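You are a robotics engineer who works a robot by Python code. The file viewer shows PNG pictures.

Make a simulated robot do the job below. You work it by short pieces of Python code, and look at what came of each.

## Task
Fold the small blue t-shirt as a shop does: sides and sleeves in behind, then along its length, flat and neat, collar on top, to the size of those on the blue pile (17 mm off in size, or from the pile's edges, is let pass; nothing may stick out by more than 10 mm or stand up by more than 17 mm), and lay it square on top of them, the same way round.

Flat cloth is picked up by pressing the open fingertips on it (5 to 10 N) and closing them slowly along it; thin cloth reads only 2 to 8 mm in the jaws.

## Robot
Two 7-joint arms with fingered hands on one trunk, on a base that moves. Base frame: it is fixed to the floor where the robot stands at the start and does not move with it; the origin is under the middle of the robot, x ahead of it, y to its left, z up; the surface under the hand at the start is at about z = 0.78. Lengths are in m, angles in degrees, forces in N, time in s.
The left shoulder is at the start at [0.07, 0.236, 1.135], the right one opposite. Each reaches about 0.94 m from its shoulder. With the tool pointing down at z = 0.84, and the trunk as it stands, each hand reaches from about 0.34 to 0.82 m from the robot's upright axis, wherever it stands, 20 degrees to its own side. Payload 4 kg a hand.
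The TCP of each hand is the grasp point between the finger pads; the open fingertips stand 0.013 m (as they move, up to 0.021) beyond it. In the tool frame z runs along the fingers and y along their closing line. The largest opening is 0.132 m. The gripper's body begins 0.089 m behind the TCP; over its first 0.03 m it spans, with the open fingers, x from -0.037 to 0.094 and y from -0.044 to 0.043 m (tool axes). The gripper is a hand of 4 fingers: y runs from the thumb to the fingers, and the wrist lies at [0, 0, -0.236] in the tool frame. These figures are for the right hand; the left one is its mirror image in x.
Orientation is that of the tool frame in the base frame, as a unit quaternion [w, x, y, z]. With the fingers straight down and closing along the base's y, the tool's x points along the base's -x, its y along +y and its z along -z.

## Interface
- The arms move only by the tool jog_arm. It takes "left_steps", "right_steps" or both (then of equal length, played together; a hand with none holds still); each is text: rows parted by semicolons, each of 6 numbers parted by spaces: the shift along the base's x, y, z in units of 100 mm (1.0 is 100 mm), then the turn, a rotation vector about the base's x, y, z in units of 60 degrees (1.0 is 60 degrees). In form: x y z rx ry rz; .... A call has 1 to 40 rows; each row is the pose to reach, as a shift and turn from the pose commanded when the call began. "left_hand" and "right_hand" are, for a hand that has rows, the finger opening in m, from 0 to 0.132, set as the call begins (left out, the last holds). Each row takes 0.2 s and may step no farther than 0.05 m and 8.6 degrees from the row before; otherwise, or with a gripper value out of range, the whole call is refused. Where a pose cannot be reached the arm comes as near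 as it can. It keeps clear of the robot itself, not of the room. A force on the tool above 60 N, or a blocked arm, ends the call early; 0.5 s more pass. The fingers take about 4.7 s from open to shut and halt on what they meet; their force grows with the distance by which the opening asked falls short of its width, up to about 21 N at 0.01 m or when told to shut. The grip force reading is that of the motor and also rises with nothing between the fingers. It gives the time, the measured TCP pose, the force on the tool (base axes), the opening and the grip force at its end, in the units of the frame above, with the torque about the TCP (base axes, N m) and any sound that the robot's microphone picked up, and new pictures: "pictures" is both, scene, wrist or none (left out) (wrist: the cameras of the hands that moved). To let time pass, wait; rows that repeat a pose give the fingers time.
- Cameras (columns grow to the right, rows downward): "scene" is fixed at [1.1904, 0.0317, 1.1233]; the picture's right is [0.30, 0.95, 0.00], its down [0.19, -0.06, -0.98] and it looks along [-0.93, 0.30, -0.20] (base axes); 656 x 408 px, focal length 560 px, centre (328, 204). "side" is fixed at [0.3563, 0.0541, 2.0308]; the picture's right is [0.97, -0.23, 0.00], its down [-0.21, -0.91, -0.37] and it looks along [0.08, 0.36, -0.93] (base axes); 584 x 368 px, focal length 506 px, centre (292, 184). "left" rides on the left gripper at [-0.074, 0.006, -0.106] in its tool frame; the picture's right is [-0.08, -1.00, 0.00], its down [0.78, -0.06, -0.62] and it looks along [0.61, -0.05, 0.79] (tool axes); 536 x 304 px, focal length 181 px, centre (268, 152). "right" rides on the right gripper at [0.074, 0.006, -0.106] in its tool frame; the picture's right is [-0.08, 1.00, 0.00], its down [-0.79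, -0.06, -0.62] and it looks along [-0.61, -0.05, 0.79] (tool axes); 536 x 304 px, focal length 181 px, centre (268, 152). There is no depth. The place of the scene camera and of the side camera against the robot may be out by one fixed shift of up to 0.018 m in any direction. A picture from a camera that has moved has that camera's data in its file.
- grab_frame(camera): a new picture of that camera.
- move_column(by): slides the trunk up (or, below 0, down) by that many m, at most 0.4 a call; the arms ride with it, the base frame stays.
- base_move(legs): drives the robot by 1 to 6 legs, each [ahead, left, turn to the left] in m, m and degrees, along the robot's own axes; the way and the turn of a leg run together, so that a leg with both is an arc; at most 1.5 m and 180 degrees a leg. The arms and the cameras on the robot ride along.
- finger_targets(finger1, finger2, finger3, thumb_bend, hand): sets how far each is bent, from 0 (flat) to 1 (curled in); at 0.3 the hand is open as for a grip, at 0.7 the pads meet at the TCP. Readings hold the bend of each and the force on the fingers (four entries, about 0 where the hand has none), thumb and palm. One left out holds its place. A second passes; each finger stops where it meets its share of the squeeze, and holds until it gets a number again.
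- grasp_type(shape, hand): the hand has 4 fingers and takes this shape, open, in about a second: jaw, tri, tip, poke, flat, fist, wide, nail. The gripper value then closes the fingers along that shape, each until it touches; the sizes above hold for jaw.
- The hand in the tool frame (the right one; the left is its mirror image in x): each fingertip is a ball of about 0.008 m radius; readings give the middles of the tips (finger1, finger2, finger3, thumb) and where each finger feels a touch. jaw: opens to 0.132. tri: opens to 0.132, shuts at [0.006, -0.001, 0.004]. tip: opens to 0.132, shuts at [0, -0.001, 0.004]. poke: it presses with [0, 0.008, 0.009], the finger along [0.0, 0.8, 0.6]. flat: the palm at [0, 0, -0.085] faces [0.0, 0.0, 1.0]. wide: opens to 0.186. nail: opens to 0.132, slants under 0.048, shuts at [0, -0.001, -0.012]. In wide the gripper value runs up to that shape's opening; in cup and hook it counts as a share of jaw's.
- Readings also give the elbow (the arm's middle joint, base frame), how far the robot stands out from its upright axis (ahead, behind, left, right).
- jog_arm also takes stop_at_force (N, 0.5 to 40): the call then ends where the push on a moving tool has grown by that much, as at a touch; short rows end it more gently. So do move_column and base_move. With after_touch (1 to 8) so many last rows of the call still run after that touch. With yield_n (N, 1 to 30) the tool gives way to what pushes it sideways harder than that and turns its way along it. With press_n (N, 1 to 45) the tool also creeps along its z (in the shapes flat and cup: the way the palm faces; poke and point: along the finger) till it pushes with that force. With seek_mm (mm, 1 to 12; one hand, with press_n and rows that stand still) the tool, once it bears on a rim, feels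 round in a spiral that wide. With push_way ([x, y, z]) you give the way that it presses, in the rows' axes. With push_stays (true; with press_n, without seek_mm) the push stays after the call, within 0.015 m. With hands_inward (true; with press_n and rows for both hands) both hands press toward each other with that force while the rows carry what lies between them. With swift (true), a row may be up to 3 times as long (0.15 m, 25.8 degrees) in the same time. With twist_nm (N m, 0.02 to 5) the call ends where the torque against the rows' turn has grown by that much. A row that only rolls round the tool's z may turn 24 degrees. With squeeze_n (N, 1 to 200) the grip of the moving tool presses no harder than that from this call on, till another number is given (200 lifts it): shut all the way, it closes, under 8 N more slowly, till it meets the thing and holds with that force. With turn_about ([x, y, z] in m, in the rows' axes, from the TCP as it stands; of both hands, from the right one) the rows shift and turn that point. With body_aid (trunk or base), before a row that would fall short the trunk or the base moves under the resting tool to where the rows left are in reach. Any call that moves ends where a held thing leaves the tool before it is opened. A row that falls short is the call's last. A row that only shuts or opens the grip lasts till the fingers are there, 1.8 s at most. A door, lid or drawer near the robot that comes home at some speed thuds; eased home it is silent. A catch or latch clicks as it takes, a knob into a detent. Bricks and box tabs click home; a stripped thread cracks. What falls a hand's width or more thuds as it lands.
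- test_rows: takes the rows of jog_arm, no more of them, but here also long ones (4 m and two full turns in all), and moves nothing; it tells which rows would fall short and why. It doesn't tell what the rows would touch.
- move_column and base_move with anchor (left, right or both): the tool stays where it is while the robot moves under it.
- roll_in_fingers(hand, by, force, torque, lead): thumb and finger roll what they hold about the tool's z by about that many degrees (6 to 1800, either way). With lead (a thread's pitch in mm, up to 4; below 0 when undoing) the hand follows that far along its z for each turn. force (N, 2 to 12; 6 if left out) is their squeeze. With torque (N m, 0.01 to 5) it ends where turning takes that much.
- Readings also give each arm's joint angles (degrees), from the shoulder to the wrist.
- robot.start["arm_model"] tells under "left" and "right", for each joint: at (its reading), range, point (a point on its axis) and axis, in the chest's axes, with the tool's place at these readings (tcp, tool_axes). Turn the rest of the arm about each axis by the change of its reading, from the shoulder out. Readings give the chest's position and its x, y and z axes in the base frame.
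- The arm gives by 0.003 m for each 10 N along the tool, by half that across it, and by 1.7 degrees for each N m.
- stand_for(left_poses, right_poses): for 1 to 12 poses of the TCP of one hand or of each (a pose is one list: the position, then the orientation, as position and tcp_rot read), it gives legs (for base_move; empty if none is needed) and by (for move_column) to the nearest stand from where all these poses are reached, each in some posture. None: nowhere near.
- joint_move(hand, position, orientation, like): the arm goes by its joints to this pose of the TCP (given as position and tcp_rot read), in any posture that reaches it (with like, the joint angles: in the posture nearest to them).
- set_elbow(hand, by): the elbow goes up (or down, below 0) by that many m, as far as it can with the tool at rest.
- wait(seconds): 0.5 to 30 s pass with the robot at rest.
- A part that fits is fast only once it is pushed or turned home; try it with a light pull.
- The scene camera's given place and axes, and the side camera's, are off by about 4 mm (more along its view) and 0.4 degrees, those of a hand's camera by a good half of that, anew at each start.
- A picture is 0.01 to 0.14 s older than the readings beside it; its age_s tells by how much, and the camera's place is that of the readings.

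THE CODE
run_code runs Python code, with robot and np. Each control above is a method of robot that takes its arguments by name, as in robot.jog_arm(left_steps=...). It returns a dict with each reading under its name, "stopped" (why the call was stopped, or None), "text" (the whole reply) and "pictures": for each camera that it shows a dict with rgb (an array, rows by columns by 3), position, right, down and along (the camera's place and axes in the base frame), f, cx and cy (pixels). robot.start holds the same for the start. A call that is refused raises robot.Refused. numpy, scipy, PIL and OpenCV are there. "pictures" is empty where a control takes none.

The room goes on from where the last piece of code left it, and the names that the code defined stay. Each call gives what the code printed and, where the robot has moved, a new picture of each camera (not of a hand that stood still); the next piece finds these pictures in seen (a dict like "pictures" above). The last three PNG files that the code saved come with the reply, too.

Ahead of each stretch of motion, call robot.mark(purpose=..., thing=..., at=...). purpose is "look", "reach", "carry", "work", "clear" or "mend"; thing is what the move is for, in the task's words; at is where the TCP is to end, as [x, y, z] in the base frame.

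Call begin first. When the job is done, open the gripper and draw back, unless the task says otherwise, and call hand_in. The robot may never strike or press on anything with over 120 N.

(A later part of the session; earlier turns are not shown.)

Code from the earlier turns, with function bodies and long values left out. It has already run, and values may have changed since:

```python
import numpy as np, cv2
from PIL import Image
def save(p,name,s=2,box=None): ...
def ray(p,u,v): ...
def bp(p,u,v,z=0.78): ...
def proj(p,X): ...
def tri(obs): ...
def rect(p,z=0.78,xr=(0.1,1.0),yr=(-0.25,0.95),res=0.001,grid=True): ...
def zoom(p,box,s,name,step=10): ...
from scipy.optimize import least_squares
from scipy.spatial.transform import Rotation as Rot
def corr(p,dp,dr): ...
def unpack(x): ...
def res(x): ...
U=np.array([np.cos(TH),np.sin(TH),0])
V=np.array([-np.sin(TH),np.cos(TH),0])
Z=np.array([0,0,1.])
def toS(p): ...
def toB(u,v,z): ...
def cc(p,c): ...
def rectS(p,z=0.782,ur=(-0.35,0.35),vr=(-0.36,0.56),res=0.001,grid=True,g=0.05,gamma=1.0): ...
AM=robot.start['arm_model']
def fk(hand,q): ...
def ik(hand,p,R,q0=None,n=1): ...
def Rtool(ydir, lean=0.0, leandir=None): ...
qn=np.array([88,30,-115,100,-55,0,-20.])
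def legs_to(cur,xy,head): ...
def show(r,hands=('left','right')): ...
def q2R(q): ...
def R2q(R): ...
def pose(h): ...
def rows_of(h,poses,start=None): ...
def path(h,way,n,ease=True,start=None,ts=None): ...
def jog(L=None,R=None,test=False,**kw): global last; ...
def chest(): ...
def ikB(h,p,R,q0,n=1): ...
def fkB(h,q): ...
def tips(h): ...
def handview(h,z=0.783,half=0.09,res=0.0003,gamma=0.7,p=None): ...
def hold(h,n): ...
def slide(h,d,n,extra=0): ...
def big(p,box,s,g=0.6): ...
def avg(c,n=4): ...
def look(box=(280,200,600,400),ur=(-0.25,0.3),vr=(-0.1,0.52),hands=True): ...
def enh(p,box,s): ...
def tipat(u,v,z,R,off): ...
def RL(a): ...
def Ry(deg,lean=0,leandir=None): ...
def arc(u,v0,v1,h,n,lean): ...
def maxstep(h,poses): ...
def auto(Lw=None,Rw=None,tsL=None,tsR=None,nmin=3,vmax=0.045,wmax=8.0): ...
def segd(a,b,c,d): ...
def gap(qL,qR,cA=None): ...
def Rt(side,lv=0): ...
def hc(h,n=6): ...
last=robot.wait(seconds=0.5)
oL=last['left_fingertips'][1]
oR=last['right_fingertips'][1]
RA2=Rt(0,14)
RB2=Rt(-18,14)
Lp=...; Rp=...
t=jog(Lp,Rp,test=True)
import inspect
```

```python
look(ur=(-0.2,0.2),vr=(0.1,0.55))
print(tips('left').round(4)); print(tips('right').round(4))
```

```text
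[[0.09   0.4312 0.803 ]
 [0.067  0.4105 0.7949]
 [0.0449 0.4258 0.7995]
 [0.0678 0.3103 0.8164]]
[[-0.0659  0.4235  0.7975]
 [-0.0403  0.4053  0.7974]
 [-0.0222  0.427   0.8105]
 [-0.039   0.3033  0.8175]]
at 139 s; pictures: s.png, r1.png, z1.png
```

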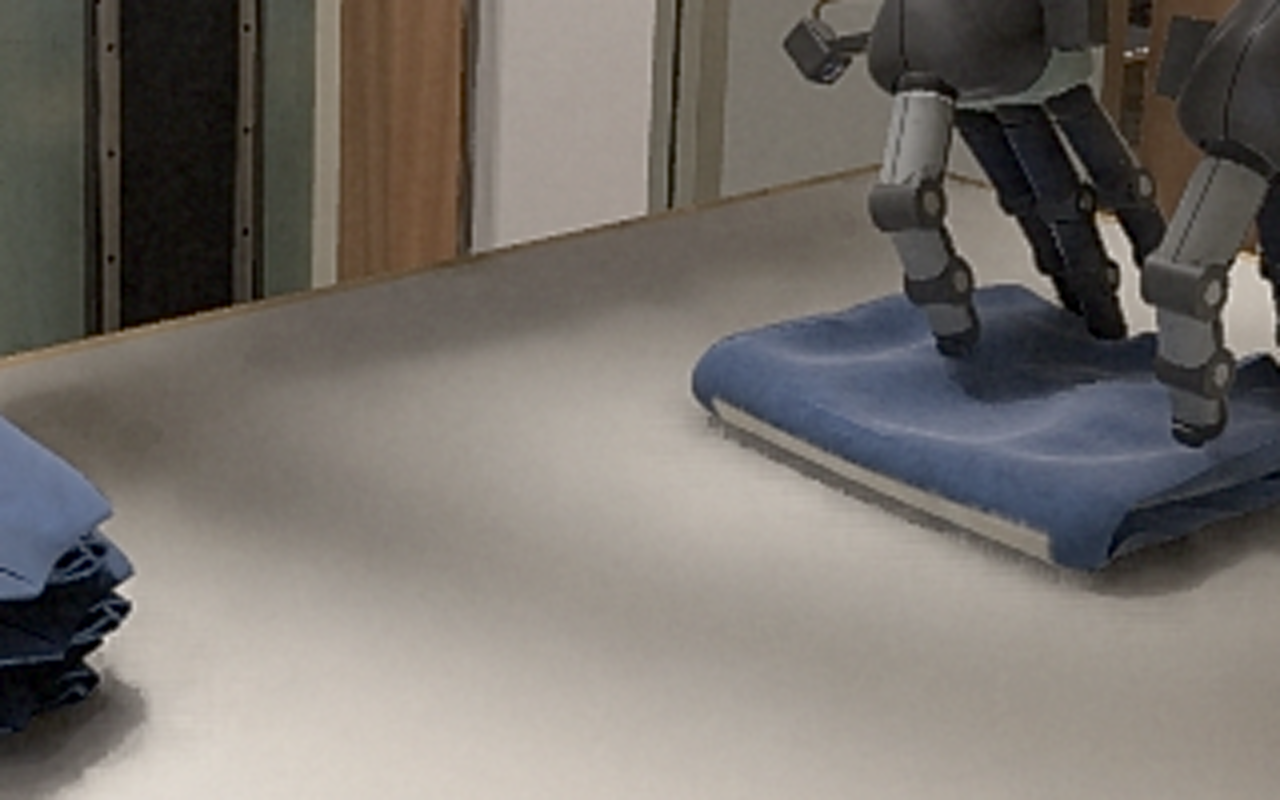

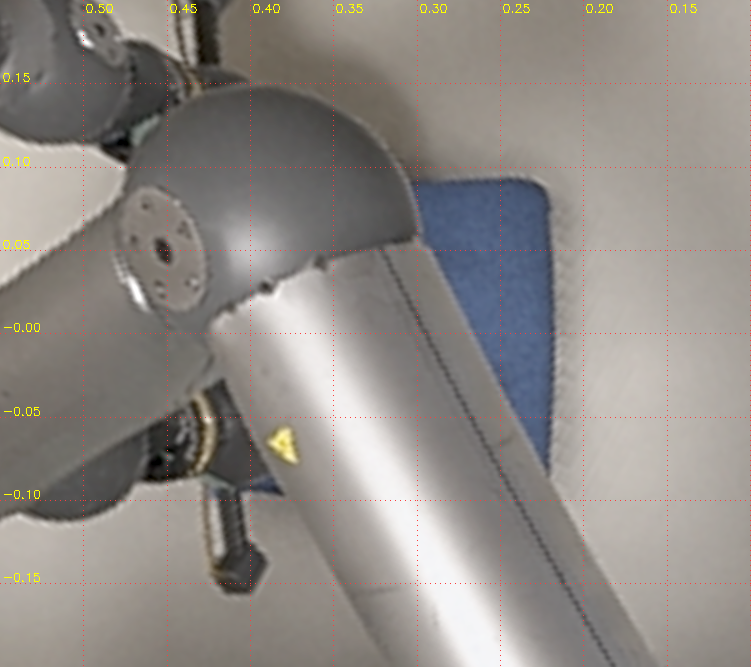

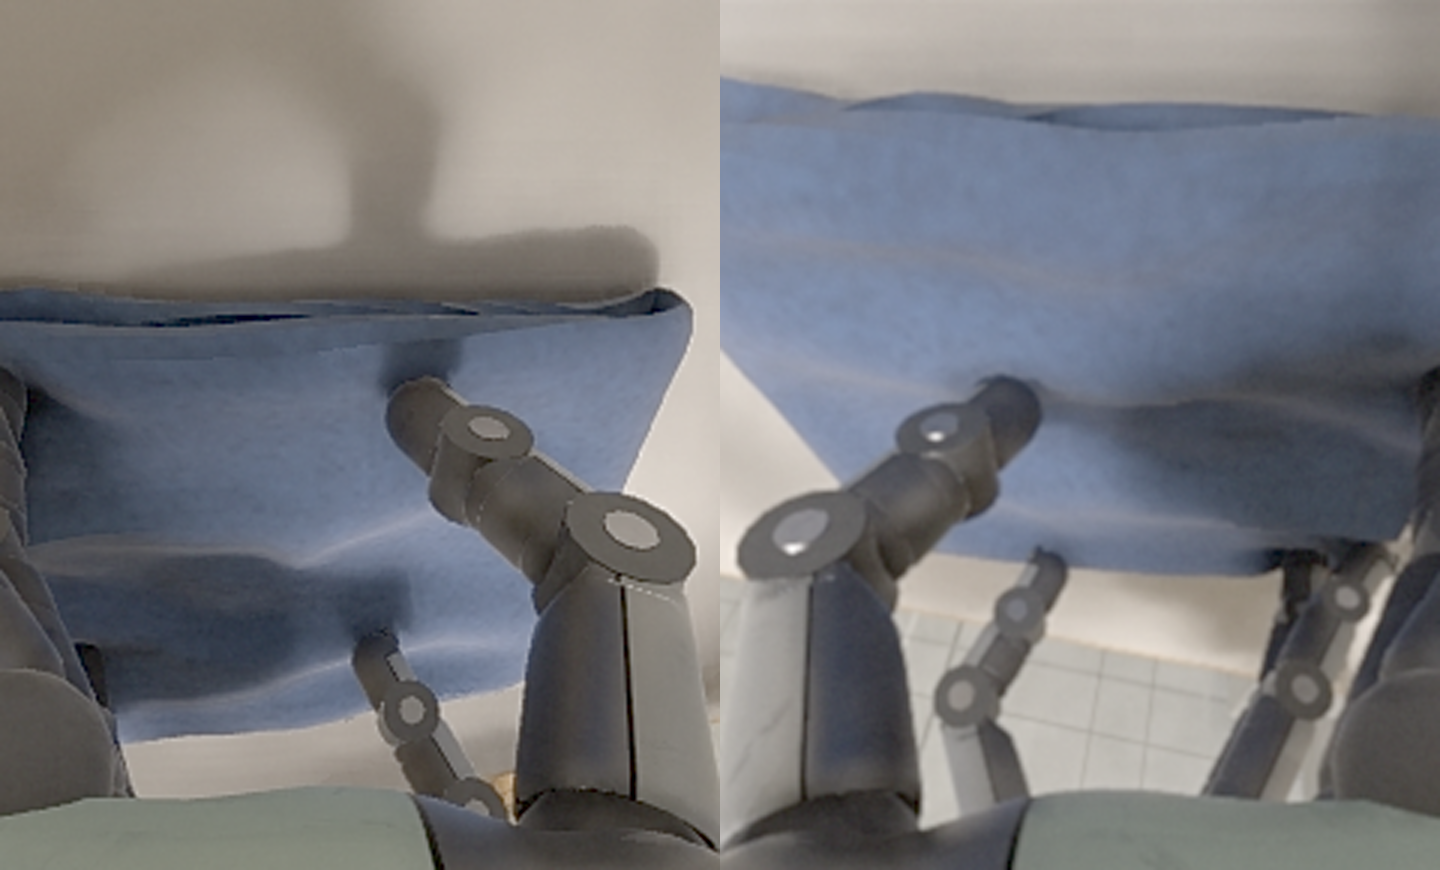

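```python
AS=np.column_stack([U,V,Z])
def ikS(h,ub,vb,zc,p,R,q0,n=1):
    c=toB(ub+0.004,vb,zc); q,e,_=ik(h,AS.T@(p-c),AS.T@R,q0=q0,n=n)
    pts=fk(h,q)[2]
    return q,e,pts
def RH(h,yaw=0,pitch=0):
    # horizontal hand pointing +U, fingers below; yaw inward about the closing line; pitch (down +) about V
    s=1 if h=='left' else -1
    R=np.column_stack([-V,-Z,U])
    R=Rot.from_rotvec(Z*np.radians(-s*yaw)).as_matrix()@R
    return Rot.from_rotvec(V*np.radians(pitch)).as_matrix()@R
qL0=last['left_joint angles']
for ub in (-0.70,-0.73,-0.76):
  for zc in (1.05,1.13,1.21):
    q,e,pts=ikS('left',ub,0.11,zc,toB(-0.006,0.31,0.80),Ry(90),qL0)
    q2,e2,_=ikS('left',ub,0.11,zc,toB(-0.238,0.11,0.80),Ry(180),q)
    print(ub,zc,q.round(0),round(e,1),q2.round(0),round(e2,1))
print()
for ub in (-0.70,-0.73,-0.76,-0.8):
  for zc in (1.05,1.13,1.21):
    out=[]
    for h,s in(('left',1),('right',-1)):
        q,e,pts=ikS(h,ub,0.11,zc,toB(-0.325,0.11+s*0.064,0.785),RH(h,15,0),None,n=6)
        out.append(q)
        print(ub,zc,h,q.round(0),round(e,1),'elbow',pts[3].round(2),'wr',pts[4].round(2),pts[5].round(2))
    print('gap',gap(*out))
```

```text
-0.7 1.05 [ 112.    9. -139.   53.  -64.   44. -135.] 0.0 [ 121.    8. -116.  106.  -61.   24.    7.] 0.0
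-0.7 1.13 [ 102.   10. -134.   50.  -63.   36. -136.] 0.0 [ 110.    8. -118.  104.  -61.   13.    5.] 0.0
-0.7 1.21 [  92.    8. -132.   42.  -61.   31. -139.] 0.0 [  97.    7. -118.   98.  -62.    4.    0.] 0.0
-0.73 1.05 [ 103.   -1. -145.   28.  -72.   54. -148.] 1.5 [ 120.    7. -118.  100.  -62.   26.    2.] 0.0
-0.73 1.13 [  97.    1. -145.   32.  -61.   49. -139.] 0.0 [ 109.    7. -118.   97.  -62.   16.   -0.] 0.0
-0.73 1.21 [  86.   -2. -145.   21.  -58.   47. -140.] 2.7 [  97.    6. -118.   92.  -63.    6.   -5.] 0.0
-0.76 1.05 [ 102.   -1. -145.   26.  -67.   53. -146.] 16.7 [ 119.    6. -119.   93.  -62.   28.   -3.] 0.0
-0.76 1.13 [  94.   -1. -145.   23.  -61.   50. -142.] 14.8 [ 108.    5. -119.   91.  -63.   18.   -5.] 0.0
-0.76 1.21 [  86.   -1. -145.   20.  -53.   46. -138.] 18.9 [  96.    5. -118.   85.  -63.    9.  -10.] 0.0

-0.7 1.05 left [-50.  11. -31. 141.  13.   2. 164.] 0.0 elbow [-0.18  0.29 -0.24] wr [ 0.07  0.15 -0.26] [ 0.14  0.13 -0.26]
-0.7 1.05 right [-48.  12. -33. 140.  15.   1. 163.] 0.1 elbow [-0.17 -0.3  -0.25] wr [ 0.07 -0.15 -0.26] [ 0.14 -0.13 -0.26]
gap 0.17461527642991895
-0.7 1.13 left [-48.   9. -26. 127.   9.  12. 169.] 0.0 elbow [-0.17  0.27 -0.25] wr [ 0.07  0.15 -0.33] [ 0.14  0.13 -0.34]
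-0.7 1.13 right [-48.   9. -26. 127.   9.  12. 168.] 0.0 elbow [-0.17 -0.28 -0.25] wr [ 0.07 -0.15 -0.33] [ 0.14 -0.13 -0.34]
gap 0.17459315287603844
-0.7 1.21 left [ -15.   32.  -69.  109.   59.   12. -168.] 0.0 elbow [-0.    0.39 -0.3 ] wr [ 0.07  0.14 -0.41] [ 0.14  0.13 -0.42]
-0.7 1.21 right [ -15.   32.  -70.  109.   59.   11. -169.] 0.0 elbow [-0.   -0.39 -0.3 ] wr [ 0.07 -0.14 -0.41] [ 0.14 -0.13 -0.42]
gap 0.1745898894104329
-0.73 1.05 left [-46.   6. -27. 139.   8.  -3. 165.] 0.0 elbow [-0.16  0.26 -0.26] wr [ 0.1   0.14 -0.27] [ 0.17  0.13 -0.26]
-0.73 1.05 right [-45.   7. -28. 139.  10.  -3. 164.] 0.0 elbow [-0.16 -0.27 -0.27] wr [ 0.1  -0.14 -0.27] [ 0.17 -0.13 -0.26]
gap 0.17459818189188342
-0.73 1.13 left [-43.   8. -25. 126.   8.   8. 170.] 0.0 elbow [-0.15  0.27 -0.27] wr [ 0.1   0.15 -0.33] [ 0.17  0.13 -0.34]
-0.73 1.13 right [-44.   7. -24. 126.   7.   8. 169.] 0.0 elbow [-0.15 -0.26 -0.27] wr [ 0.1  -0.15 -0.33] [ 0.17 -0.13 -0.34]
gap 0.17458732463565171
-0.73 1.21 left [ -11.   32.  -70.  107.   59.    8. -166.] 0.0 elbow [ 0.02  0.39 -0.31] wr [ 0.1   0.14 -0.41] [ 0.17  0.13 -0.42]
-0.73 1.21 right [ -11.   31.  -70.  107.   59.    8. -167.] 0.0 elbow [ 0.02 -0.39 -0.31] wr [ 0.1  -0.14 -0.41] [ 0.17 -0.13 -0.42]
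gap 0.1745898874679563
-0.76 1.05 left [-39.   8. -27. 137.  11.  -7. 167.] 0.0 elbow [-0.13  0.27 -0.29] wr [ 0.13  0.14 -0.27] [ 0.2   0.13 -0.26]
-0.76 1.05 right [-39.   7. -28. 137.  11.  -7. 166.] 0.0 elbow [-0.13 -0.26 -0.29] wr [ 0.13 -0.14 -0.27] [ 0.2  -0.13 -0.26]
gap 0.17460034564858248
-0.76 1.13 left [-39.   4. -22. 124.   4.   5. 170.] 0.0 elbow [-0.13  0.25 -0.29] wr [ 0.13  0.15 -0.34] [ 0.2   0.13 -0.34]
-0.76 1.13 right [-39.   5. -23. 124.   6.   5. 170.] 0.0 elbow [-0.13 -0.26 -0.29] wr [ 0.13 -0.15 -0.34] [ 0.2  -0.13 -0.34]
gap 0.1745865935526696
-0.76 1.21 left [  -7.   31.  -70.  106.   58.    5. -164.] 0.0 elbow [ 0.04  0.39 -0.31] wr [ 0.13  0.14 -0.42] [ 0.2   0.13 -0.42]
-0.76 1.21 right [  -6.   31.  -70.  106.   58.    5. -164.] 0.0 elbow [ 0.04 -0.39 -0.31] wr [ 0.13 -0.14 -0.42] [ 0.2  -0.13 -0.42]
gap 0.17458986946142252
-0.8 1.05 left [-31.   7. -26. 133.  11. -11. 170.] 0.0 elbow [-0.09  0.26 -0.31] wr [ 0.17  0.14 -0.28] [ 0.24  0.13 -0.26]
-0.8 1.05 right [-30.   7. -27. 133.  12. -11. 170.] 0.0 elbow [-0.08 -0.27 -0.31] wr [ 0.17 -0.14 -0.28] [ 0.24 -0.13 -0.26]
gap 0.17459081218156008
-0.8 1.13 left [  -0.   35.  -70.  118.   57.   -7. -170.] 0.0 elbow [ 0.08  0.41 -0.3 ] wr [ 0.17  0.15 -0.35] [ 0.24  0.13 -0.34]
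-0.8 1.13 right [   1.   35.  -71.  118.   58.   -8. -170.] 0.0 elbow [ 0.08 -0.41 -0.3 ] wr [ 0.17 -0.15 -0.36] [ 0.24 -0.13 -0.34]
gap 0.17459060959450126
-0.8 1.21 left [  -3.   30.  -67.  103.   54.    2. -162.] 0.0 elbow [ 0.06  0.38 -0.31] wr [ 0.17  0.14 -0.42] [ 0.24  0.13 -0.42]
-0.8 1.21 right [  -2.   30.  -69.  103.   56.    2. -162.] 0.0 elbow [ 0.07 -0.39 -0.32] wr [ 0.17 -0.14 -0.42] [ 0.24 -0.13 -0.42]
gap 0.17459793322530645
at 139 s; pictures: none, as the robot has not moved
```

```python
def ikc(h,c,p,R,q0,w=0.02):
    m=AM[h]; lo,hi=np.array(m['range']).T
    pl_=AS.T@(p-c); Rl=AS.T@R; q0=np.clip(q0,lo+2.1,hi-2.1)
    def r(q):
        t,Rq,_=fk(h,q); return np.r_[(t-pl_)*1000,Rot.from_matrix(Rq@Rl.T).as_rotvec()*200,((q-(lo+hi)/2)/(hi-lo)*2)**5*0.3,(q-q0)*w]
    s=least_squares(r,q0,bounds=(lo+2,hi-2),max_nfev=80)
    return s.x,np.linalg.norm(s.fun[:6]),fk(h,s.x)[2]
for ub,zc in((-0.73,1.21),(-0.78,1.21),(-0.78,1.3),(-0.85,1.21)):
    c=toB(ub+0.004,0.11,zc); q=np.array(qn,float)
    print('ub',ub,'zc',zc)
    for pit,u,z in((90,-0.30,1.0),(75,-0.30,0.97),(60,-0.31,0.93),(45,-0.32,0.89),(30,-0.32,0.85),(15,-0.325,0.81),(0,-0.325,0.785)):
        q,e,pts=ikc('left',c,toB(u,0.11+0.064,z),RH('left',15,pit),q)
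        print('  ',pit,q.round(0),round(e,1),'elbow',pts[3].round(2),'wr',pts[4].round(2),pts[5].round(2))
```

```text
ub -0.73 zc 1.21
   90 [112.  37. -99. 123. -68.  18.   0.] 0.0 elbow [0.34 0.42 0.11] wr [0.4  0.14 0.09] [0.43 0.13 0.02]
   75 [ 111.   38. -102.  135.  -66.   -4.    6.] 0.0 elbow [0.34 0.42 0.1 ] wr [0.35 0.14 0.06] [ 0.37  0.13 -0.02]
   60 [ 90.  35. -91. 142. -82. -32.  11.] 9.0 elbow [0.37 0.41 0.  ] wr [ 0.32  0.13 -0.  ] [ 0.31  0.12 -0.08]
   45 [ 102.    6. -128.  142.  -82.  -62.   49.] 20.4 elbow [0.41 0.24 0.06] wr [ 0.26  0.07 -0.1 ] [ 0.26  0.11 -0.17]
   30 [  75.   27. -123.  138.  -60.  -99.   -2.] 0.0 elbow [ 0.37  0.37 -0.1 ] wr [ 0.26  0.12 -0.19] [ 0.21  0.13 -0.25]
   15 [  78.    9. -145.  127.  -43. -113.    2.] 14.3 elbow [ 0.4   0.27 -0.1 ] wr [ 0.24  0.11 -0.27] [ 0.19  0.12 -0.33]
   0 [  74.    6. -145.  118.  -45. -113.    2.] 60.0 elbow [ 0.39  0.25 -0.12] wr [ 0.25  0.09 -0.3 ] [ 0.2   0.11 -0.36]
ub -0.78 zc 1.21
   90 [ 111.   34. -101.  113.  -69.   20.   -8.] 0.0 elbow [0.35 0.4  0.11] wr [0.45 0.14 0.09] [0.48 0.13 0.02]
   75 [ 110.   37. -103.  125.  -65.   -2.   -3.] 0.0 elbow [0.35 0.42 0.09] wr [0.4  0.15 0.05] [ 0.42  0.13 -0.02]
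   60 [ 104.   36. -108.  136.  -62.  -30.    1.] 0.0 elbow [0.36 0.41 0.07] wr [ 0.35  0.14 -0.01] [ 0.35  0.13 -0.08]
   45 [  95.   31. -116.  139.  -61.  -62.    2.] 0.0 elbow [0.38 0.39 0.01] wr [ 0.32  0.13 -0.08] [ 0.29  0.13 -0.16]
   30 [  89.   18. -132.  133.  -63.  -90.   15.] 0.0 elbow [ 0.4   0.32 -0.03] wr [ 0.29  0.11 -0.18] [ 0.26  0.13 -0.25]
   15 [  76.   11. -140.  120.  -60. -112.   15.] 0.0 elbow [ 0.4   0.28 -0.1 ] wr [ 0.27  0.1  -0.28] [ 0.23  0.13 -0.34]
   0 [  74.    5. -145.  111.  -51. -113.   10.] 40.4 elbow [ 0.39  0.25 -0.12] wr [ 0.28  0.09 -0.32] [ 0.24  0.11 -0.38]
ub -0.78 zc 1.3
   90 [ 102.   34. -106.  112.  -63.    9.  -11.] 0.0 elbow [0.37 0.4  0.06] wr [0.46 0.14 0.  ] [ 0.48  0.13 -0.07]
   75 [  99.   36. -109.  123.  -58.  -14.   -9.] 0.0 elbow [0.36 0.41 0.04] wr [ 0.42  0.15 -0.03] [ 0.42  0.13 -0.11]
   60 [  92.   36. -114.  130.  -51.  -42.  -13.] 0.0 elbow [ 0.36  0.42 -0.  ] wr [ 0.37  0.15 -0.1 ] [ 0.35  0.13 -0.17]
   45 [  95.   24. -145.  130.   -4.  -67.  -35.] 0.1 elbow [0.39 0.36 0.01] wr [ 0.32  0.17 -0.19] [ 0.29  0.12 -0.25]
   30 [  80.    2. -145.  117.  -77.  -93.   44.] 0.2 elbow [ 0.41  0.23 -0.08] wr [ 0.28  0.07 -0.28] [ 0.26  0.12 -0.34]
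   15 [  64.    4. -145.  100.  -72. -113.   34.] 0.0 elbow [ 0.37  0.24 -0.17] wr [ 0.26  0.08 -0.38] [ 0.23  0.13 -0.43]
   0 [  58.   -0. -145.   87.  -65. -113.   27.] 39.4 elbow [ 0.35  0.21 -0.2 ] wr [ 0.27  0.06 -0.42] [ 0.23  0.09 -0.48]
ub -0.85 zc 1.21
   90 [ 111.   29. -104.   96.  -69.   23.  -19.] 0.0 elbow [0.37 0.37 0.11] wr [0.52 0.13 0.09] [0.55 0.13 0.02]
   75 [ 109.   34. -105.  111.  -62.    2.  -14.] 0.0 elbow [0.36 0.4  0.09] wr [0.46 0.14 0.05] [ 0.49  0.13 -0.02]
   60 [ 104.   37. -109.  123.  -56.  -24.  -12.] 0.0 elbow [0.36 0.42 0.06] wr [ 0.42  0.15 -0.01] [ 0.42  0.13 -0.08]
   45 [  95.   37. -117.  129.  -42.  -53.  -23.] 0.0 elbow [0.36 0.42 0.02] wr [ 0.38  0.16 -0.09] [ 0.36  0.13 -0.16]
   30 [  86.   30. -145.  125.   50.  -67.  -95.] 0.1 elbow [ 0.37  0.39 -0.05] wr [ 0.32  0.2  -0.25] [ 0.33  0.13 -0.25]
   15 [  52.   32. -126.  110.   82.  -44. -140.] 0.0 elbow [ 0.3  0.4 -0.2] wr [ 0.25  0.17 -0.37] [ 0.3   0.13 -0.34]
   0 [  34.   29. -113.   93.   82.  -21. -143.] 0.0 elbow [ 0.24  0.38 -0.27] wr [ 0.23  0.16 -0.45] [ 0.29  0.13 -0.42]
at 139 s; pictures: none, as the robot has not moved
```

```python
def track(h,seq,q0,verbose=True,sub=4):
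    # seq: list of (ub,vb,zc,u,dv,z,yaw,pitch)
    q=np.array(q0,float); s=1 if h=='left' else -1; seq=np.array(seq,float); worst=0; jump=0
    for i in range(len(seq)):
        for k in (range(1,sub+1) if i else [sub]):
            a=seq[i] if i==0 else seq[i-1]+(seq[i]-seq[i-1])*k/sub
            qq,e,pts=ikc(h,toB(a[0]+0.004,a[1],a[2]),toB(a[3],a[1]+s*a[4],a[5]),RH(h,a[6],a[7]),q)
            if i: jump=max(jump,np.abs(qq-q).max())
            q=qq; worst=max(worst,e)
        if verbose: print('  ',a[[0,2,3,5,6,7]].round(2),q.round(0),round(e,1),'el',pts[3].round(2),'wr',pts[4].round(2))
    return worst,jump,q
qlow=[-3,30,-67,103,54,2,-162]
for ub,zc,yaw in((-0.78,1.21,15),(-0.78,1.21,30),(-0.73,1.13,15)):
    print(ub,zc,yaw)
    seq=[(ub,0.11,zc,-0.325,0.064,0.785,yaw,0),(ub,0.11,zc,-0.31,0.064,0.85,yaw,15),(ub,0.11,zc,-0.29,0.064,0.92,yaw,30),(ub,0.11,zc,-0.27,0.064,0.98,yaw,45),(ub,0.11,zc,-0.25,0.064,1.04,yaw,60),(ub,0.11,zc,-0.24,0.064,1.09,yaw,75),(ub,0.11,zc,-0.24,0.064,1.10,yaw,90),
         (-0.5,0.11,zc,-0.05,0.064,1.08,yaw,90),(-0.5,0.11,zc,-0.12,0.064,0.98,yaw,105),(-0.5,0.11,zc,-0.06,0.064,0.88,yaw,120),(-0.5,0.11,zc,-0.05,0.064,0.865,yaw,135)]
    print(track('left',seq,qlow)[:2])
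```

```text
-0.78 1.21 15
   [-0.78  1.21 -0.32  0.78 15.    0.  ] [  -5.   31.  -68.  104.   56.    4. -163.] 0.0 el [ 0.05  0.39 -0.31] wr [ 0.15  0.14 -0.42]
   [-0.78  1.21 -0.31  0.85 15.   15.  ] [  -0.   36.  -68.  126.   54.  -26. -170.] 0.0 el [ 0.08  0.41 -0.3 ] wr [ 0.17  0.15 -0.32]
   [-0.78  1.21 -0.29  0.92 15.   30.  ] [  29.   38.  -82.  138.   69.  -65. -170.] 0.0 el [ 0.21  0.43 -0.25] wr [ 0.23  0.15 -0.22]
   [-0.78  1.21 -0.27  0.98 15.   45.  ] [  11.   10.  -32.  139.   22.  -98. -170.] 0.0 el [ 0.16  0.28 -0.33] wr [ 0.3   0.14 -0.13]
   [-0.78  1.21 -0.25  1.04 15.   60.  ] [  18.  -12.  -15.  132.   -0. -113. -168.] 31.3 el [ 0.2   0.15 -0.31] wr [ 0.36  0.13 -0.07]
   [-0.78  1.21 -0.24  1.09 15.   75.  ] [  23.  -17.  -11.  128.   -0. -113. -166.] 93.4 el [ 0.23  0.13 -0.29] wr [ 0.38  0.13 -0.05]
   [-0.78  1.21 -0.24  1.1  15.   90.  ] [  24.  -20.   -8.  124.   -0. -113. -164.] 140.1 el [ 0.23  0.11 -0.28] wr [ 0.4   0.12 -0.06]
   [-5.00e-01  1.21e+00 -5.00e-02  1.08e+00  1.50e+01  9.00e+01] [   7.  -17.  -17.  142.   -0. -113. -161.] 146.0 el [ 0.14  0.12 -0.32] wr [ 0.3   0.13 -0.09]
   [ -0.5    1.21  -0.12   0.98  15.   105.  ] [ -11.  -17.  -18.  142.   -0. -113. -161.] 143.9 el [ 0.04  0.13 -0.33] wr [ 0.26  0.12 -0.16]
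   [-5.00e-01  1.21e+00 -6.00e-02  8.80e-01  1.50e+01  1.20e+02] [  -2.  -21.   -7.  120.   -0. -113. -164.] 139.7 el [ 0.09  0.11 -0.32] wr [ 0.35  0.12 -0.21]
   [-5.00e-01  1.21e+00 -5.00e-02  8.60e-01  1.50e+01  1.35e+02] [   4.  -21.   -4.  108.    4. -113. -163.] 173.6 el [ 0.12  0.11 -0.32] wr [ 0.39  0.11 -0.24]
(np.float64(173.64364321013167), np.float64(16.893084529406615))
-0.78 1.21 30
   [-0.78  1.21 -0.32  0.78 30.    0.  ] [   0.   42.  -70.  106.   43.    8. -154.] 0.0 el [ 0.08  0.44 -0.28] wr [ 0.18  0.22 -0.42]
   [-0.78  1.21 -0.31  0.85 30.   15.  ] [   6.   50.  -67.  126.   34.  -20. -147.] 0.0 el [ 0.1   0.48 -0.24] wr [ 0.21  0.23 -0.31]
   [-0.78  1.21 -0.29  0.92 30.   30.  ] [  23.   57.  -60.  138.    2.  -45. -111.] 0.0 el [ 0.16  0.51 -0.19] wr [ 0.28  0.25 -0.19]
   [-0.78  1.21 -0.27  0.98 30.   45.  ] [ 55.  53. -56. 137. -58. -37. -45.] 0.0 el [ 0.27  0.5  -0.11] wr [ 0.36  0.24 -0.04]
   [-0.78  1.21 -0.25  1.04 30.   60.  ] [ 76.  47. -57. 126. -76. -13. -26.] 0.0 el [ 0.32  0.47 -0.04] wr [0.41 0.23 0.07]
   [-0.78  1.21 -0.24  1.09 30.   75.  ] [ 92.  43. -66. 110. -80.   9. -22.] 0.0 el [0.34 0.45 0.03] wr [0.45 0.22 0.14]
   [-0.78  1.21 -0.24  1.1  30.   90.  ] [103.  38. -79.  97. -80.  26. -23.] 0.0 el [0.35 0.42 0.07] wr [0.5  0.21 0.16]
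   [-5.00e-01  1.21e+00 -5.00e-02  1.08e+00  3.00e+01  9.00e+01] [104.  48. -80. 120. -72.  25.  -7.] 0.0 el [0.32 0.47 0.07] wr [0.41 0.21 0.14]
   [ -0.5    1.21  -0.12   0.98  30.   105.  ] [ 93.  50. -87. 125. -65.  25.  -3.] 0.0 el [0.31 0.48 0.02] wr [0.41 0.22 0.04]
   [-5.00e-01  1.21e+00 -6.00e-02  8.80e-01  3.00e+01  1.20e+02] [  87.   37. -100.   95.  -65.   36.  -20.] 0.0 el [ 0.36  0.42 -0.02] wr [ 0.53  0.2  -0.08]
   [-5.00e-01  1.21e+00 -5.00e-02  8.60e-01  3.00e+01  1.35e+02] [  88.   25. -110.   75.  -69.   56.  -27.] 0.0 el [ 0.39  0.36 -0.02] wr [ 0.59  0.18 -0.12]
(np.float64(0.01842460927637627), np.float64(19.475382720855663))
-0.73 1.13 15
   [-0.73  1.13 -0.32  0.78 15.    0.  ] [  14.   38. -101.  121.   82.   -6. -170.] 4.5 el [ 0.13  0.42 -0.29] wr [ 0.1   0.15 -0.36]
   [-0.73  1.13 -0.31  0.85 15.   15.  ] [  32.   45. -109.  142.   82.  -31. -170.] 25.9 el [ 0.2   0.46 -0.23] wr [ 0.14  0.18 -0.26]
   [-0.73  1.13 -0.29  0.92 15.   30.  ] [ 105.   12. -145.  142.   82. -101. -114.] 54.4 el [0.41 0.29 0.06] wr [ 0.28  0.14 -0.14]
   [-0.73  1.13 -0.27  0.98 15.   45.  ] [  23.    7.  -33.  142.   15. -113. -161.] 37.0 el [ 0.23  0.26 -0.31] wr [ 0.3   0.13 -0.07]
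   [-0.73  1.13 -0.25  1.04 15.   60.  ] [  19.  -12.  -19.  142.   -0. -113. -164.] 76.2 el [ 0.2   0.15 -0.31] wr [ 0.31  0.13 -0.05]
   [-0.73  1.13 -0.24  1.09 15.   75.  ] [  22.  -17.  -16.  140.   -0. -113. -162.] 136.6 el [ 0.22  0.12 -0.29] wr [ 0.32  0.13 -0.03]
   [-0.73  1.13 -0.24  1.1  15.   90.  ] [  22.  -21.  -14.  137.    1. -113. -160.] 182.6 el [ 0.22  0.1  -0.29] wr [ 0.34  0.12 -0.03]
   [-5.00e-01  1.13e+00 -5.00e-02  1.08e+00  1.50e+01  9.00e+01] [  15.  -20.  -17.  142.   -0. -113. -158.] 182.0 el [ 0.18  0.11 -0.3 ] wr [ 0.31  0.12 -0.05]
   [ -0.5    1.13  -0.12   0.98  15.   105.  ] [  -4.  -20.  -20.  142.   -0. -113. -157.] 187.8 el [ 0.08  0.11 -0.32] wr [ 0.27  0.11 -0.12]
   [-5.00e-01  1.13e+00 -6.00e-02  8.80e-01  1.50e+01  1.20e+02] [  -3.  -21.  -11.  131.    1. -113. -161.] 176.1 el [ 0.08  0.1  -0.32] wr [ 0.32  0.12 -0.17]
   [-5.00e-01  1.13e+00 -5.00e-02  8.60e-01  1.50e+01  1.35e+02] [   1.  -21.  -10.  122.    7. -113. -160.] 210.7 el [ 0.1   0.1  -0.32] wr [ 0.35  0.11 -0.19]
(np.float64(210.6957464773092), np.float64(66.64086708898606))
at 139 s; pictures: none, as the robot has not moved
```

```python
np.set_printoptions(suppress=True,linewidth=200)
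for ub,zc,yaw in((-0.72,1.21,32),(-0.72,1.26,32),(-0.75,1.21,32)):
    print(ub,zc,yaw)
    seq=[(ub,0.11,zc,-0.37,0.064,0.76,yaw,0),(ub,0.11,zc,-0.325,0.064,0.785,yaw,0),(ub,0.11,zc,-0.30,0.064,0.85,yaw,12),(ub,0.11,zc,-0.26,0.064,0.92,yaw,30),(ub,0.11,zc,-0.22,0.064,0.98,yaw,45),(ub,0.11,zc,-0.19,0.064,1.04,yaw,60),(ub,0.11,zc,-0.18,0.064,1.09,yaw,75),(ub,0.11,zc,-0.18,0.064,1.10,yaw,90)]
    print(track('left',seq,[0,42,-70,106,43,8,-154])[:2])
p=avg('side'); Image.fromarray(big(p,(0,0,584,368),2,0.8)).save('a.png')
p=avg('scene'); Image.fromarray(big(p,(0,0,656,408),2,0.8)).save('b.png')
```

```text
-0.72 1.21 32
   [-0.72  1.21 -0.37  0.76 32.    0.  ] [  -9.   43.  -75.  106.   50.   18. -158.] 0.0 el [ 0.03  0.45 -0.27] wr [ 0.08  0.22 -0.43]
   [-0.72  1.21 -0.32  0.78 32.    0.  ] [  -4.   45.  -74.  110.   48.   12. -157.] 0.0 el [ 0.06  0.46 -0.27] wr [ 0.12  0.22 -0.41]
   [-0.72  1.21 -0.3   0.85 32.   12.  ] [   1.   53.  -72.  129.   41.  -12. -153.] 0.0 el [ 0.08  0.49 -0.23] wr [ 0.16  0.24 -0.32]
   [-0.72  1.21 -0.26  0.92 32.   30.  ] [  22.   61.  -65.  142.    9.  -43. -115.] 0.0 el [ 0.15  0.52 -0.17] wr [ 0.25  0.26 -0.2 ]
   [-0.72  1.21 -0.22  0.98 32.   45.  ] [ 50.  54. -51. 138. -57. -36. -48.] 0.0 el [ 0.25  0.5  -0.13] wr [ 0.35  0.25 -0.04]
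   [-0.72  1.21 -0.19  1.04 32.   60.  ] [ 72.  47. -53. 126. -76. -13. -29.] 0.0 el [ 0.31  0.47 -0.06] wr [0.41 0.24 0.06]
   [-0.72  1.21 -0.18  1.09 32.   75.  ] [ 89.  43. -62. 111. -80.   8. -24.] 0.0 el [0.34 0.45 0.01] wr [0.46 0.23 0.14]
   [-0.72  1.21 -0.18  1.1  32.   90.  ] [100.  39. -76.  97. -80.  26. -23.] 0.0 el [0.35 0.43 0.06] wr [0.5  0.22 0.16]
(np.float64(0.6840615685881958), np.float64(22.291544465503204))
-0.72 1.26 32
   [-0.72  1.26 -0.37  0.76 32.    0.  ] [  -9.   38.  -74.   95.   51.   23. -154.] 0.0 el [ 0.03  0.42 -0.29] wr [ 0.08  0.22 -0.47]
   [-0.72  1.26 -0.32  0.78 32.    0.  ] [  -4.   40.  -74.   99.   48.   17. -153.] 0.0 el [ 0.06  0.43 -0.28] wr [ 0.12  0.22 -0.45]
   [-0.72  1.26 -0.3   0.85 32.   12.  ] [   0.   50.  -73.  120.   41.   -6. -151.] 0.0 el [ 0.08  0.48 -0.25] wr [ 0.16  0.23 -0.36]
   [-0.72  1.26 -0.26  0.92 32.   30.  ] [  15.   58.  -66.  135.   16.  -37. -123.] 0.0 el [ 0.14  0.51 -0.2 ] wr [ 0.24  0.26 -0.25]
   [-0.72  1.26 -0.22  0.98 32.   45.  ] [ 44.  57. -59. 135. -41. -39. -62.] 0.0 el [ 0.23  0.51 -0.14] wr [ 0.35  0.26 -0.1 ]
   [-0.72  1.26 -0.19  1.04 32.   60.  ] [ 66.  49. -57. 126. -69. -18. -34.] 0.0 el [ 0.3   0.48 -0.08] wr [0.41 0.24 0.01]
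   [-0.72  1.26 -0.18  1.09 32.   75.  ] [ 82.  44. -62. 112. -78.   3. -26.] 0.0 el [ 0.34  0.45 -0.02] wr [0.46 0.23 0.09]
   [-0.72  1.26 -0.18  1.1  32.   90.  ] [ 92.  40. -73.  99. -79.  20. -25.] 0.0 el [0.35 0.43 0.02] wr [0.51 0.22 0.11]
(np.float64(0.013441078669562064), np.float64(16.754367930691203))
-0.75 1.21 32
   [-0.75  1.21 -0.37  0.76 32.    0.  ] [  -6.   43.  -74.  105.   48.   16. -156.] 0.0 el [ 0.05  0.45 -0.27] wr [ 0.11  0.22 -0.43]
   [-0.75  1.21 -0.32  0.78 32.    0.  ] [  -1.   44.  -73.  108.   45.   10. -155.] 0.0 el [ 0.07  0.45 -0.27] wr [ 0.15  0.23 -0.41]
   [-0.75  1.21 -0.3   0.85 32.   12.  ] [   5.   52.  -70.  126.   37.  -14. -149.] 0.0 el [ 0.1   0.49 -0.23] wr [ 0.19  0.24 -0.32]
   [-0.75  1.21 -0.26  0.92 32.   30.  ] [  25.   59.  -62.  138.    2.  -42. -108.] 0.0 el [ 0.17  0.52 -0.17] wr [ 0.28  0.26 -0.19]
   [-0.75  1.21 -0.22  0.98 32.   45.  ] [ 55.  54. -57. 133. -53. -33. -51.] 0.0 el [ 0.26  0.5  -0.11] wr [ 0.38  0.25 -0.04]
   [-0.75  1.21 -0.19  1.04 32.   60.  ] [ 74.  46. -57. 119. -73. -12. -33.] 0.0 el [ 0.32  0.47 -0.05] wr [0.44 0.24 0.06]
   [-0.75  1.21 -0.18  1.09 32.   75.  ] [ 90.  41. -65. 103. -80.   9. -28.] 0.0 el [0.35 0.44 0.02] wr [0.49 0.23 0.14]
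   [-0.75  1.21 -0.18  1.1  32.   90.  ] [101.  36. -79.  89. -80.  27. -29.] 0.0 el [0.36 0.41 0.07] wr [0.53 0.21 0.16]
(np.float64(0.014324645244072159), np.float64(17.20018926760676))
at 139 s; pictures: a.png, b.png
```

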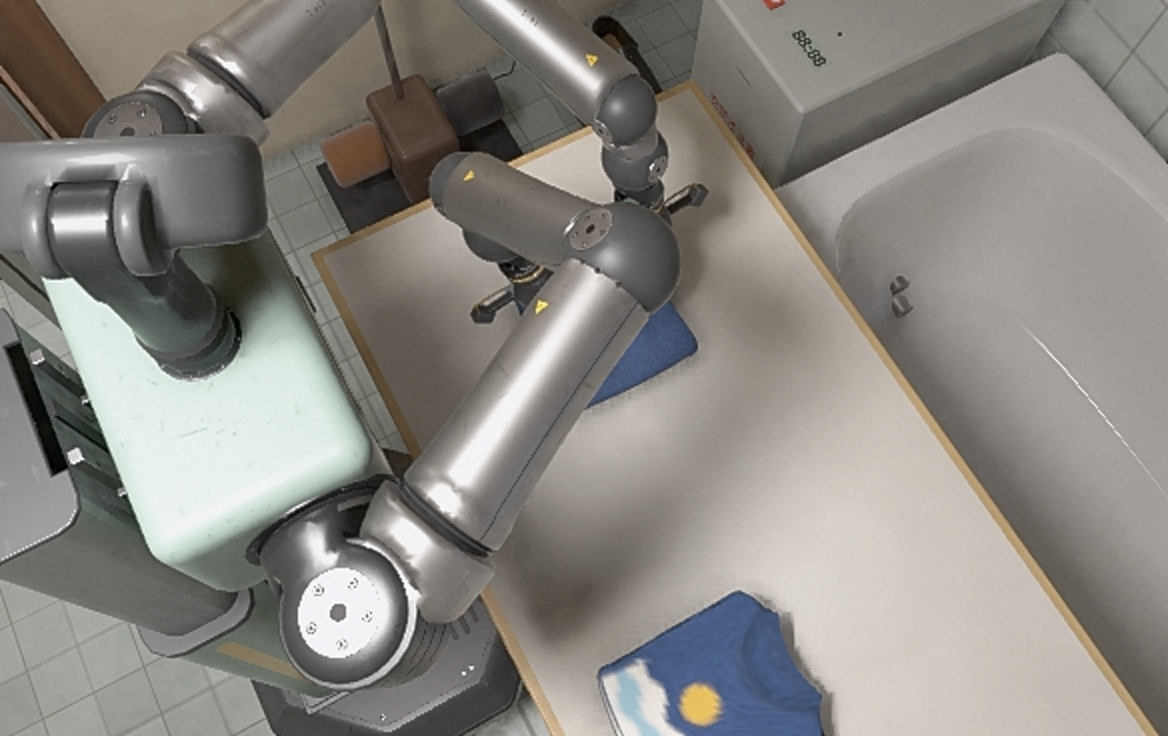

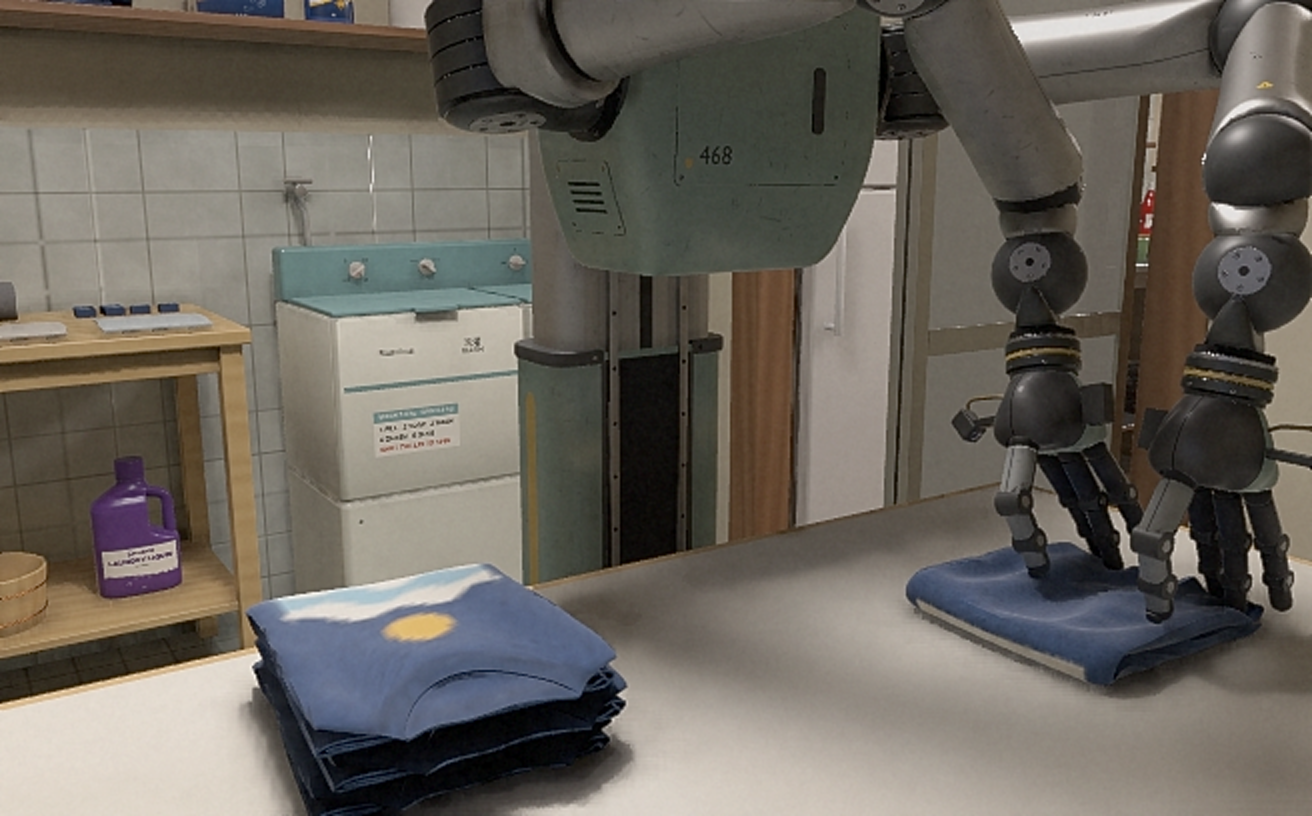

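```python
pL,RL0=pose('left'); pR,RR0=pose('right')
Lw=[(pL+Z*0.03,RL0),(toB(0.03,0.32,0.885),Rt(0,5)),(toB(-0.006,0.307,0.875),Ry(90))]
Rw=[(pR+Z*0.03,RR0),(toB(-0.06,0.24,0.92),Ry(115,-15,U)),(toB(-0.02,0.10,0.98),RH('right',32,65))]
Lp,Rp=auto(Lw,Rw,tsL=[0,0.2,0.65,1],tsR=[0,0.17,0.45,1])
print(len(Lp)); jog(Lp,Rp,test=True)
qL=np.array(last['left_joint angles']);qR=np.array(last['right_joint angles']);c=chest()[0];g=[]
for a,b in zip(Lp,Rp):
    qL=ikc('left',c,*a,qL)[0]; qR=ikc('right',c,*b,qR)[0]; g.append(gap(qL,qR))
print(np.round(g,3))
```

```text
22
right hand would fall short: row 15, 16, 17, 18, 19, 20, 21 (row 15: joint 4, 5 at its end (1 is at the shoulder); short by 0.016 m and 7.0 degrees; another posture of the arm reaches the last pose; with body_aid the robot looks for a place from which the rows are in reach)
left fingertips at the last pose, as now bent (base frame): [[0.503, 0.695, 0.887], [0.486, 0.671, 0.874], [0.46, 0.679, 0.883], [0.513, 0.573, 0.871]]
right fingertips at the last pose, as now bent (base frame): [[0.469, 0.338, 0.936], [0.477, 0.367, 0.945], [0.449, 0.372, 0.958], [0.569, 0.395, 0.985]]
[0.135 0.135 0.135 0.135 0.135 0.137 0.142 0.15  0.161 0.17  0.179 0.189 0.198 0.202 0.206 0.215 0.225 0.235 0.243 0.25  0.255 0.259]
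at 139 s; pictures: scene, side
```

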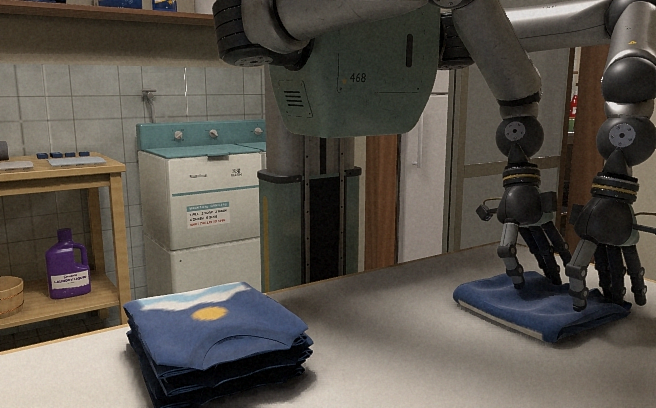

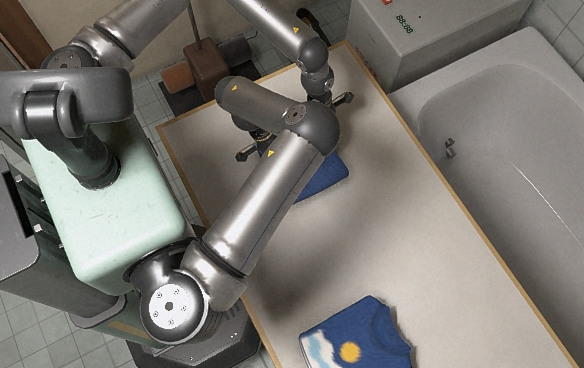

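```python
Rw=[(pR+Z*0.03,RR0),(toB(-0.02,0.25,0.91),Ry(112,-12,U)),(toB(0.03,0.13,0.96),RH('right',32,75))]
Lp,Rp=auto(Lw,Rw,tsL=[0,0.2,0.65,1],tsR=[0,0.17,0.45,1])
print(len(Lp)); t=jog(Lp,Rp,test=True)
if 'fall short' not in t['text']:
    robot.mark(purpose='clear',thing='small blue t-shirt',at=list(Rw[-1][0]))
    jog(Lp,Rp)
    look(box=(400,220,656,380),ur=(-0.2,0.2),vr=(0.1,0.55))
```

```text
22
every row is in reach
left fingertips at the last pose, as now bent (base frame): [[0.503, 0.695, 0.887], [0.486, 0.671, 0.874], [0.46, 0.679, 0.883], [0.513, 0.573, 0.871]]
right fingertips at the last pose, as now bent (base frame): [[0.503, 0.378, 0.932], [0.512, 0.408, 0.939], [0.486, 0.414, 0.956], [0.609, 0.438, 0.962]]
t 139.4 stopped stopped in row 3 (left hand): the held thing left the tool; the commanded pose is now the measured one base [0.0768, 0.4191, 16.1] chest [0.0808, 0.4197, 1.2128]
left S [0.0669 0.3297 0.8301] F [0.0, -0.1, -0.8] w 0.1083 gf 0.1 ff [0.1, 0.1, 0.0, 0.0, 0.0, 0.0] q [99.0, 26.7, -117.5, 97.2, -52.4, 9.6, -108.8]
right S [-0.0401  0.322   0.8321] F [0.3, 0.0, 0.0] w 0.1099 gf 0.1 ff [0.1, 0.0, 0.0, 0.1, 0.0, 0.1] q [105.6, -19.7, -119.5, 98.4, -73.8, -0.6, 113.6]
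at 140 s; pictures: scene, right, left, side, s.png, r1.png, z1.png
```

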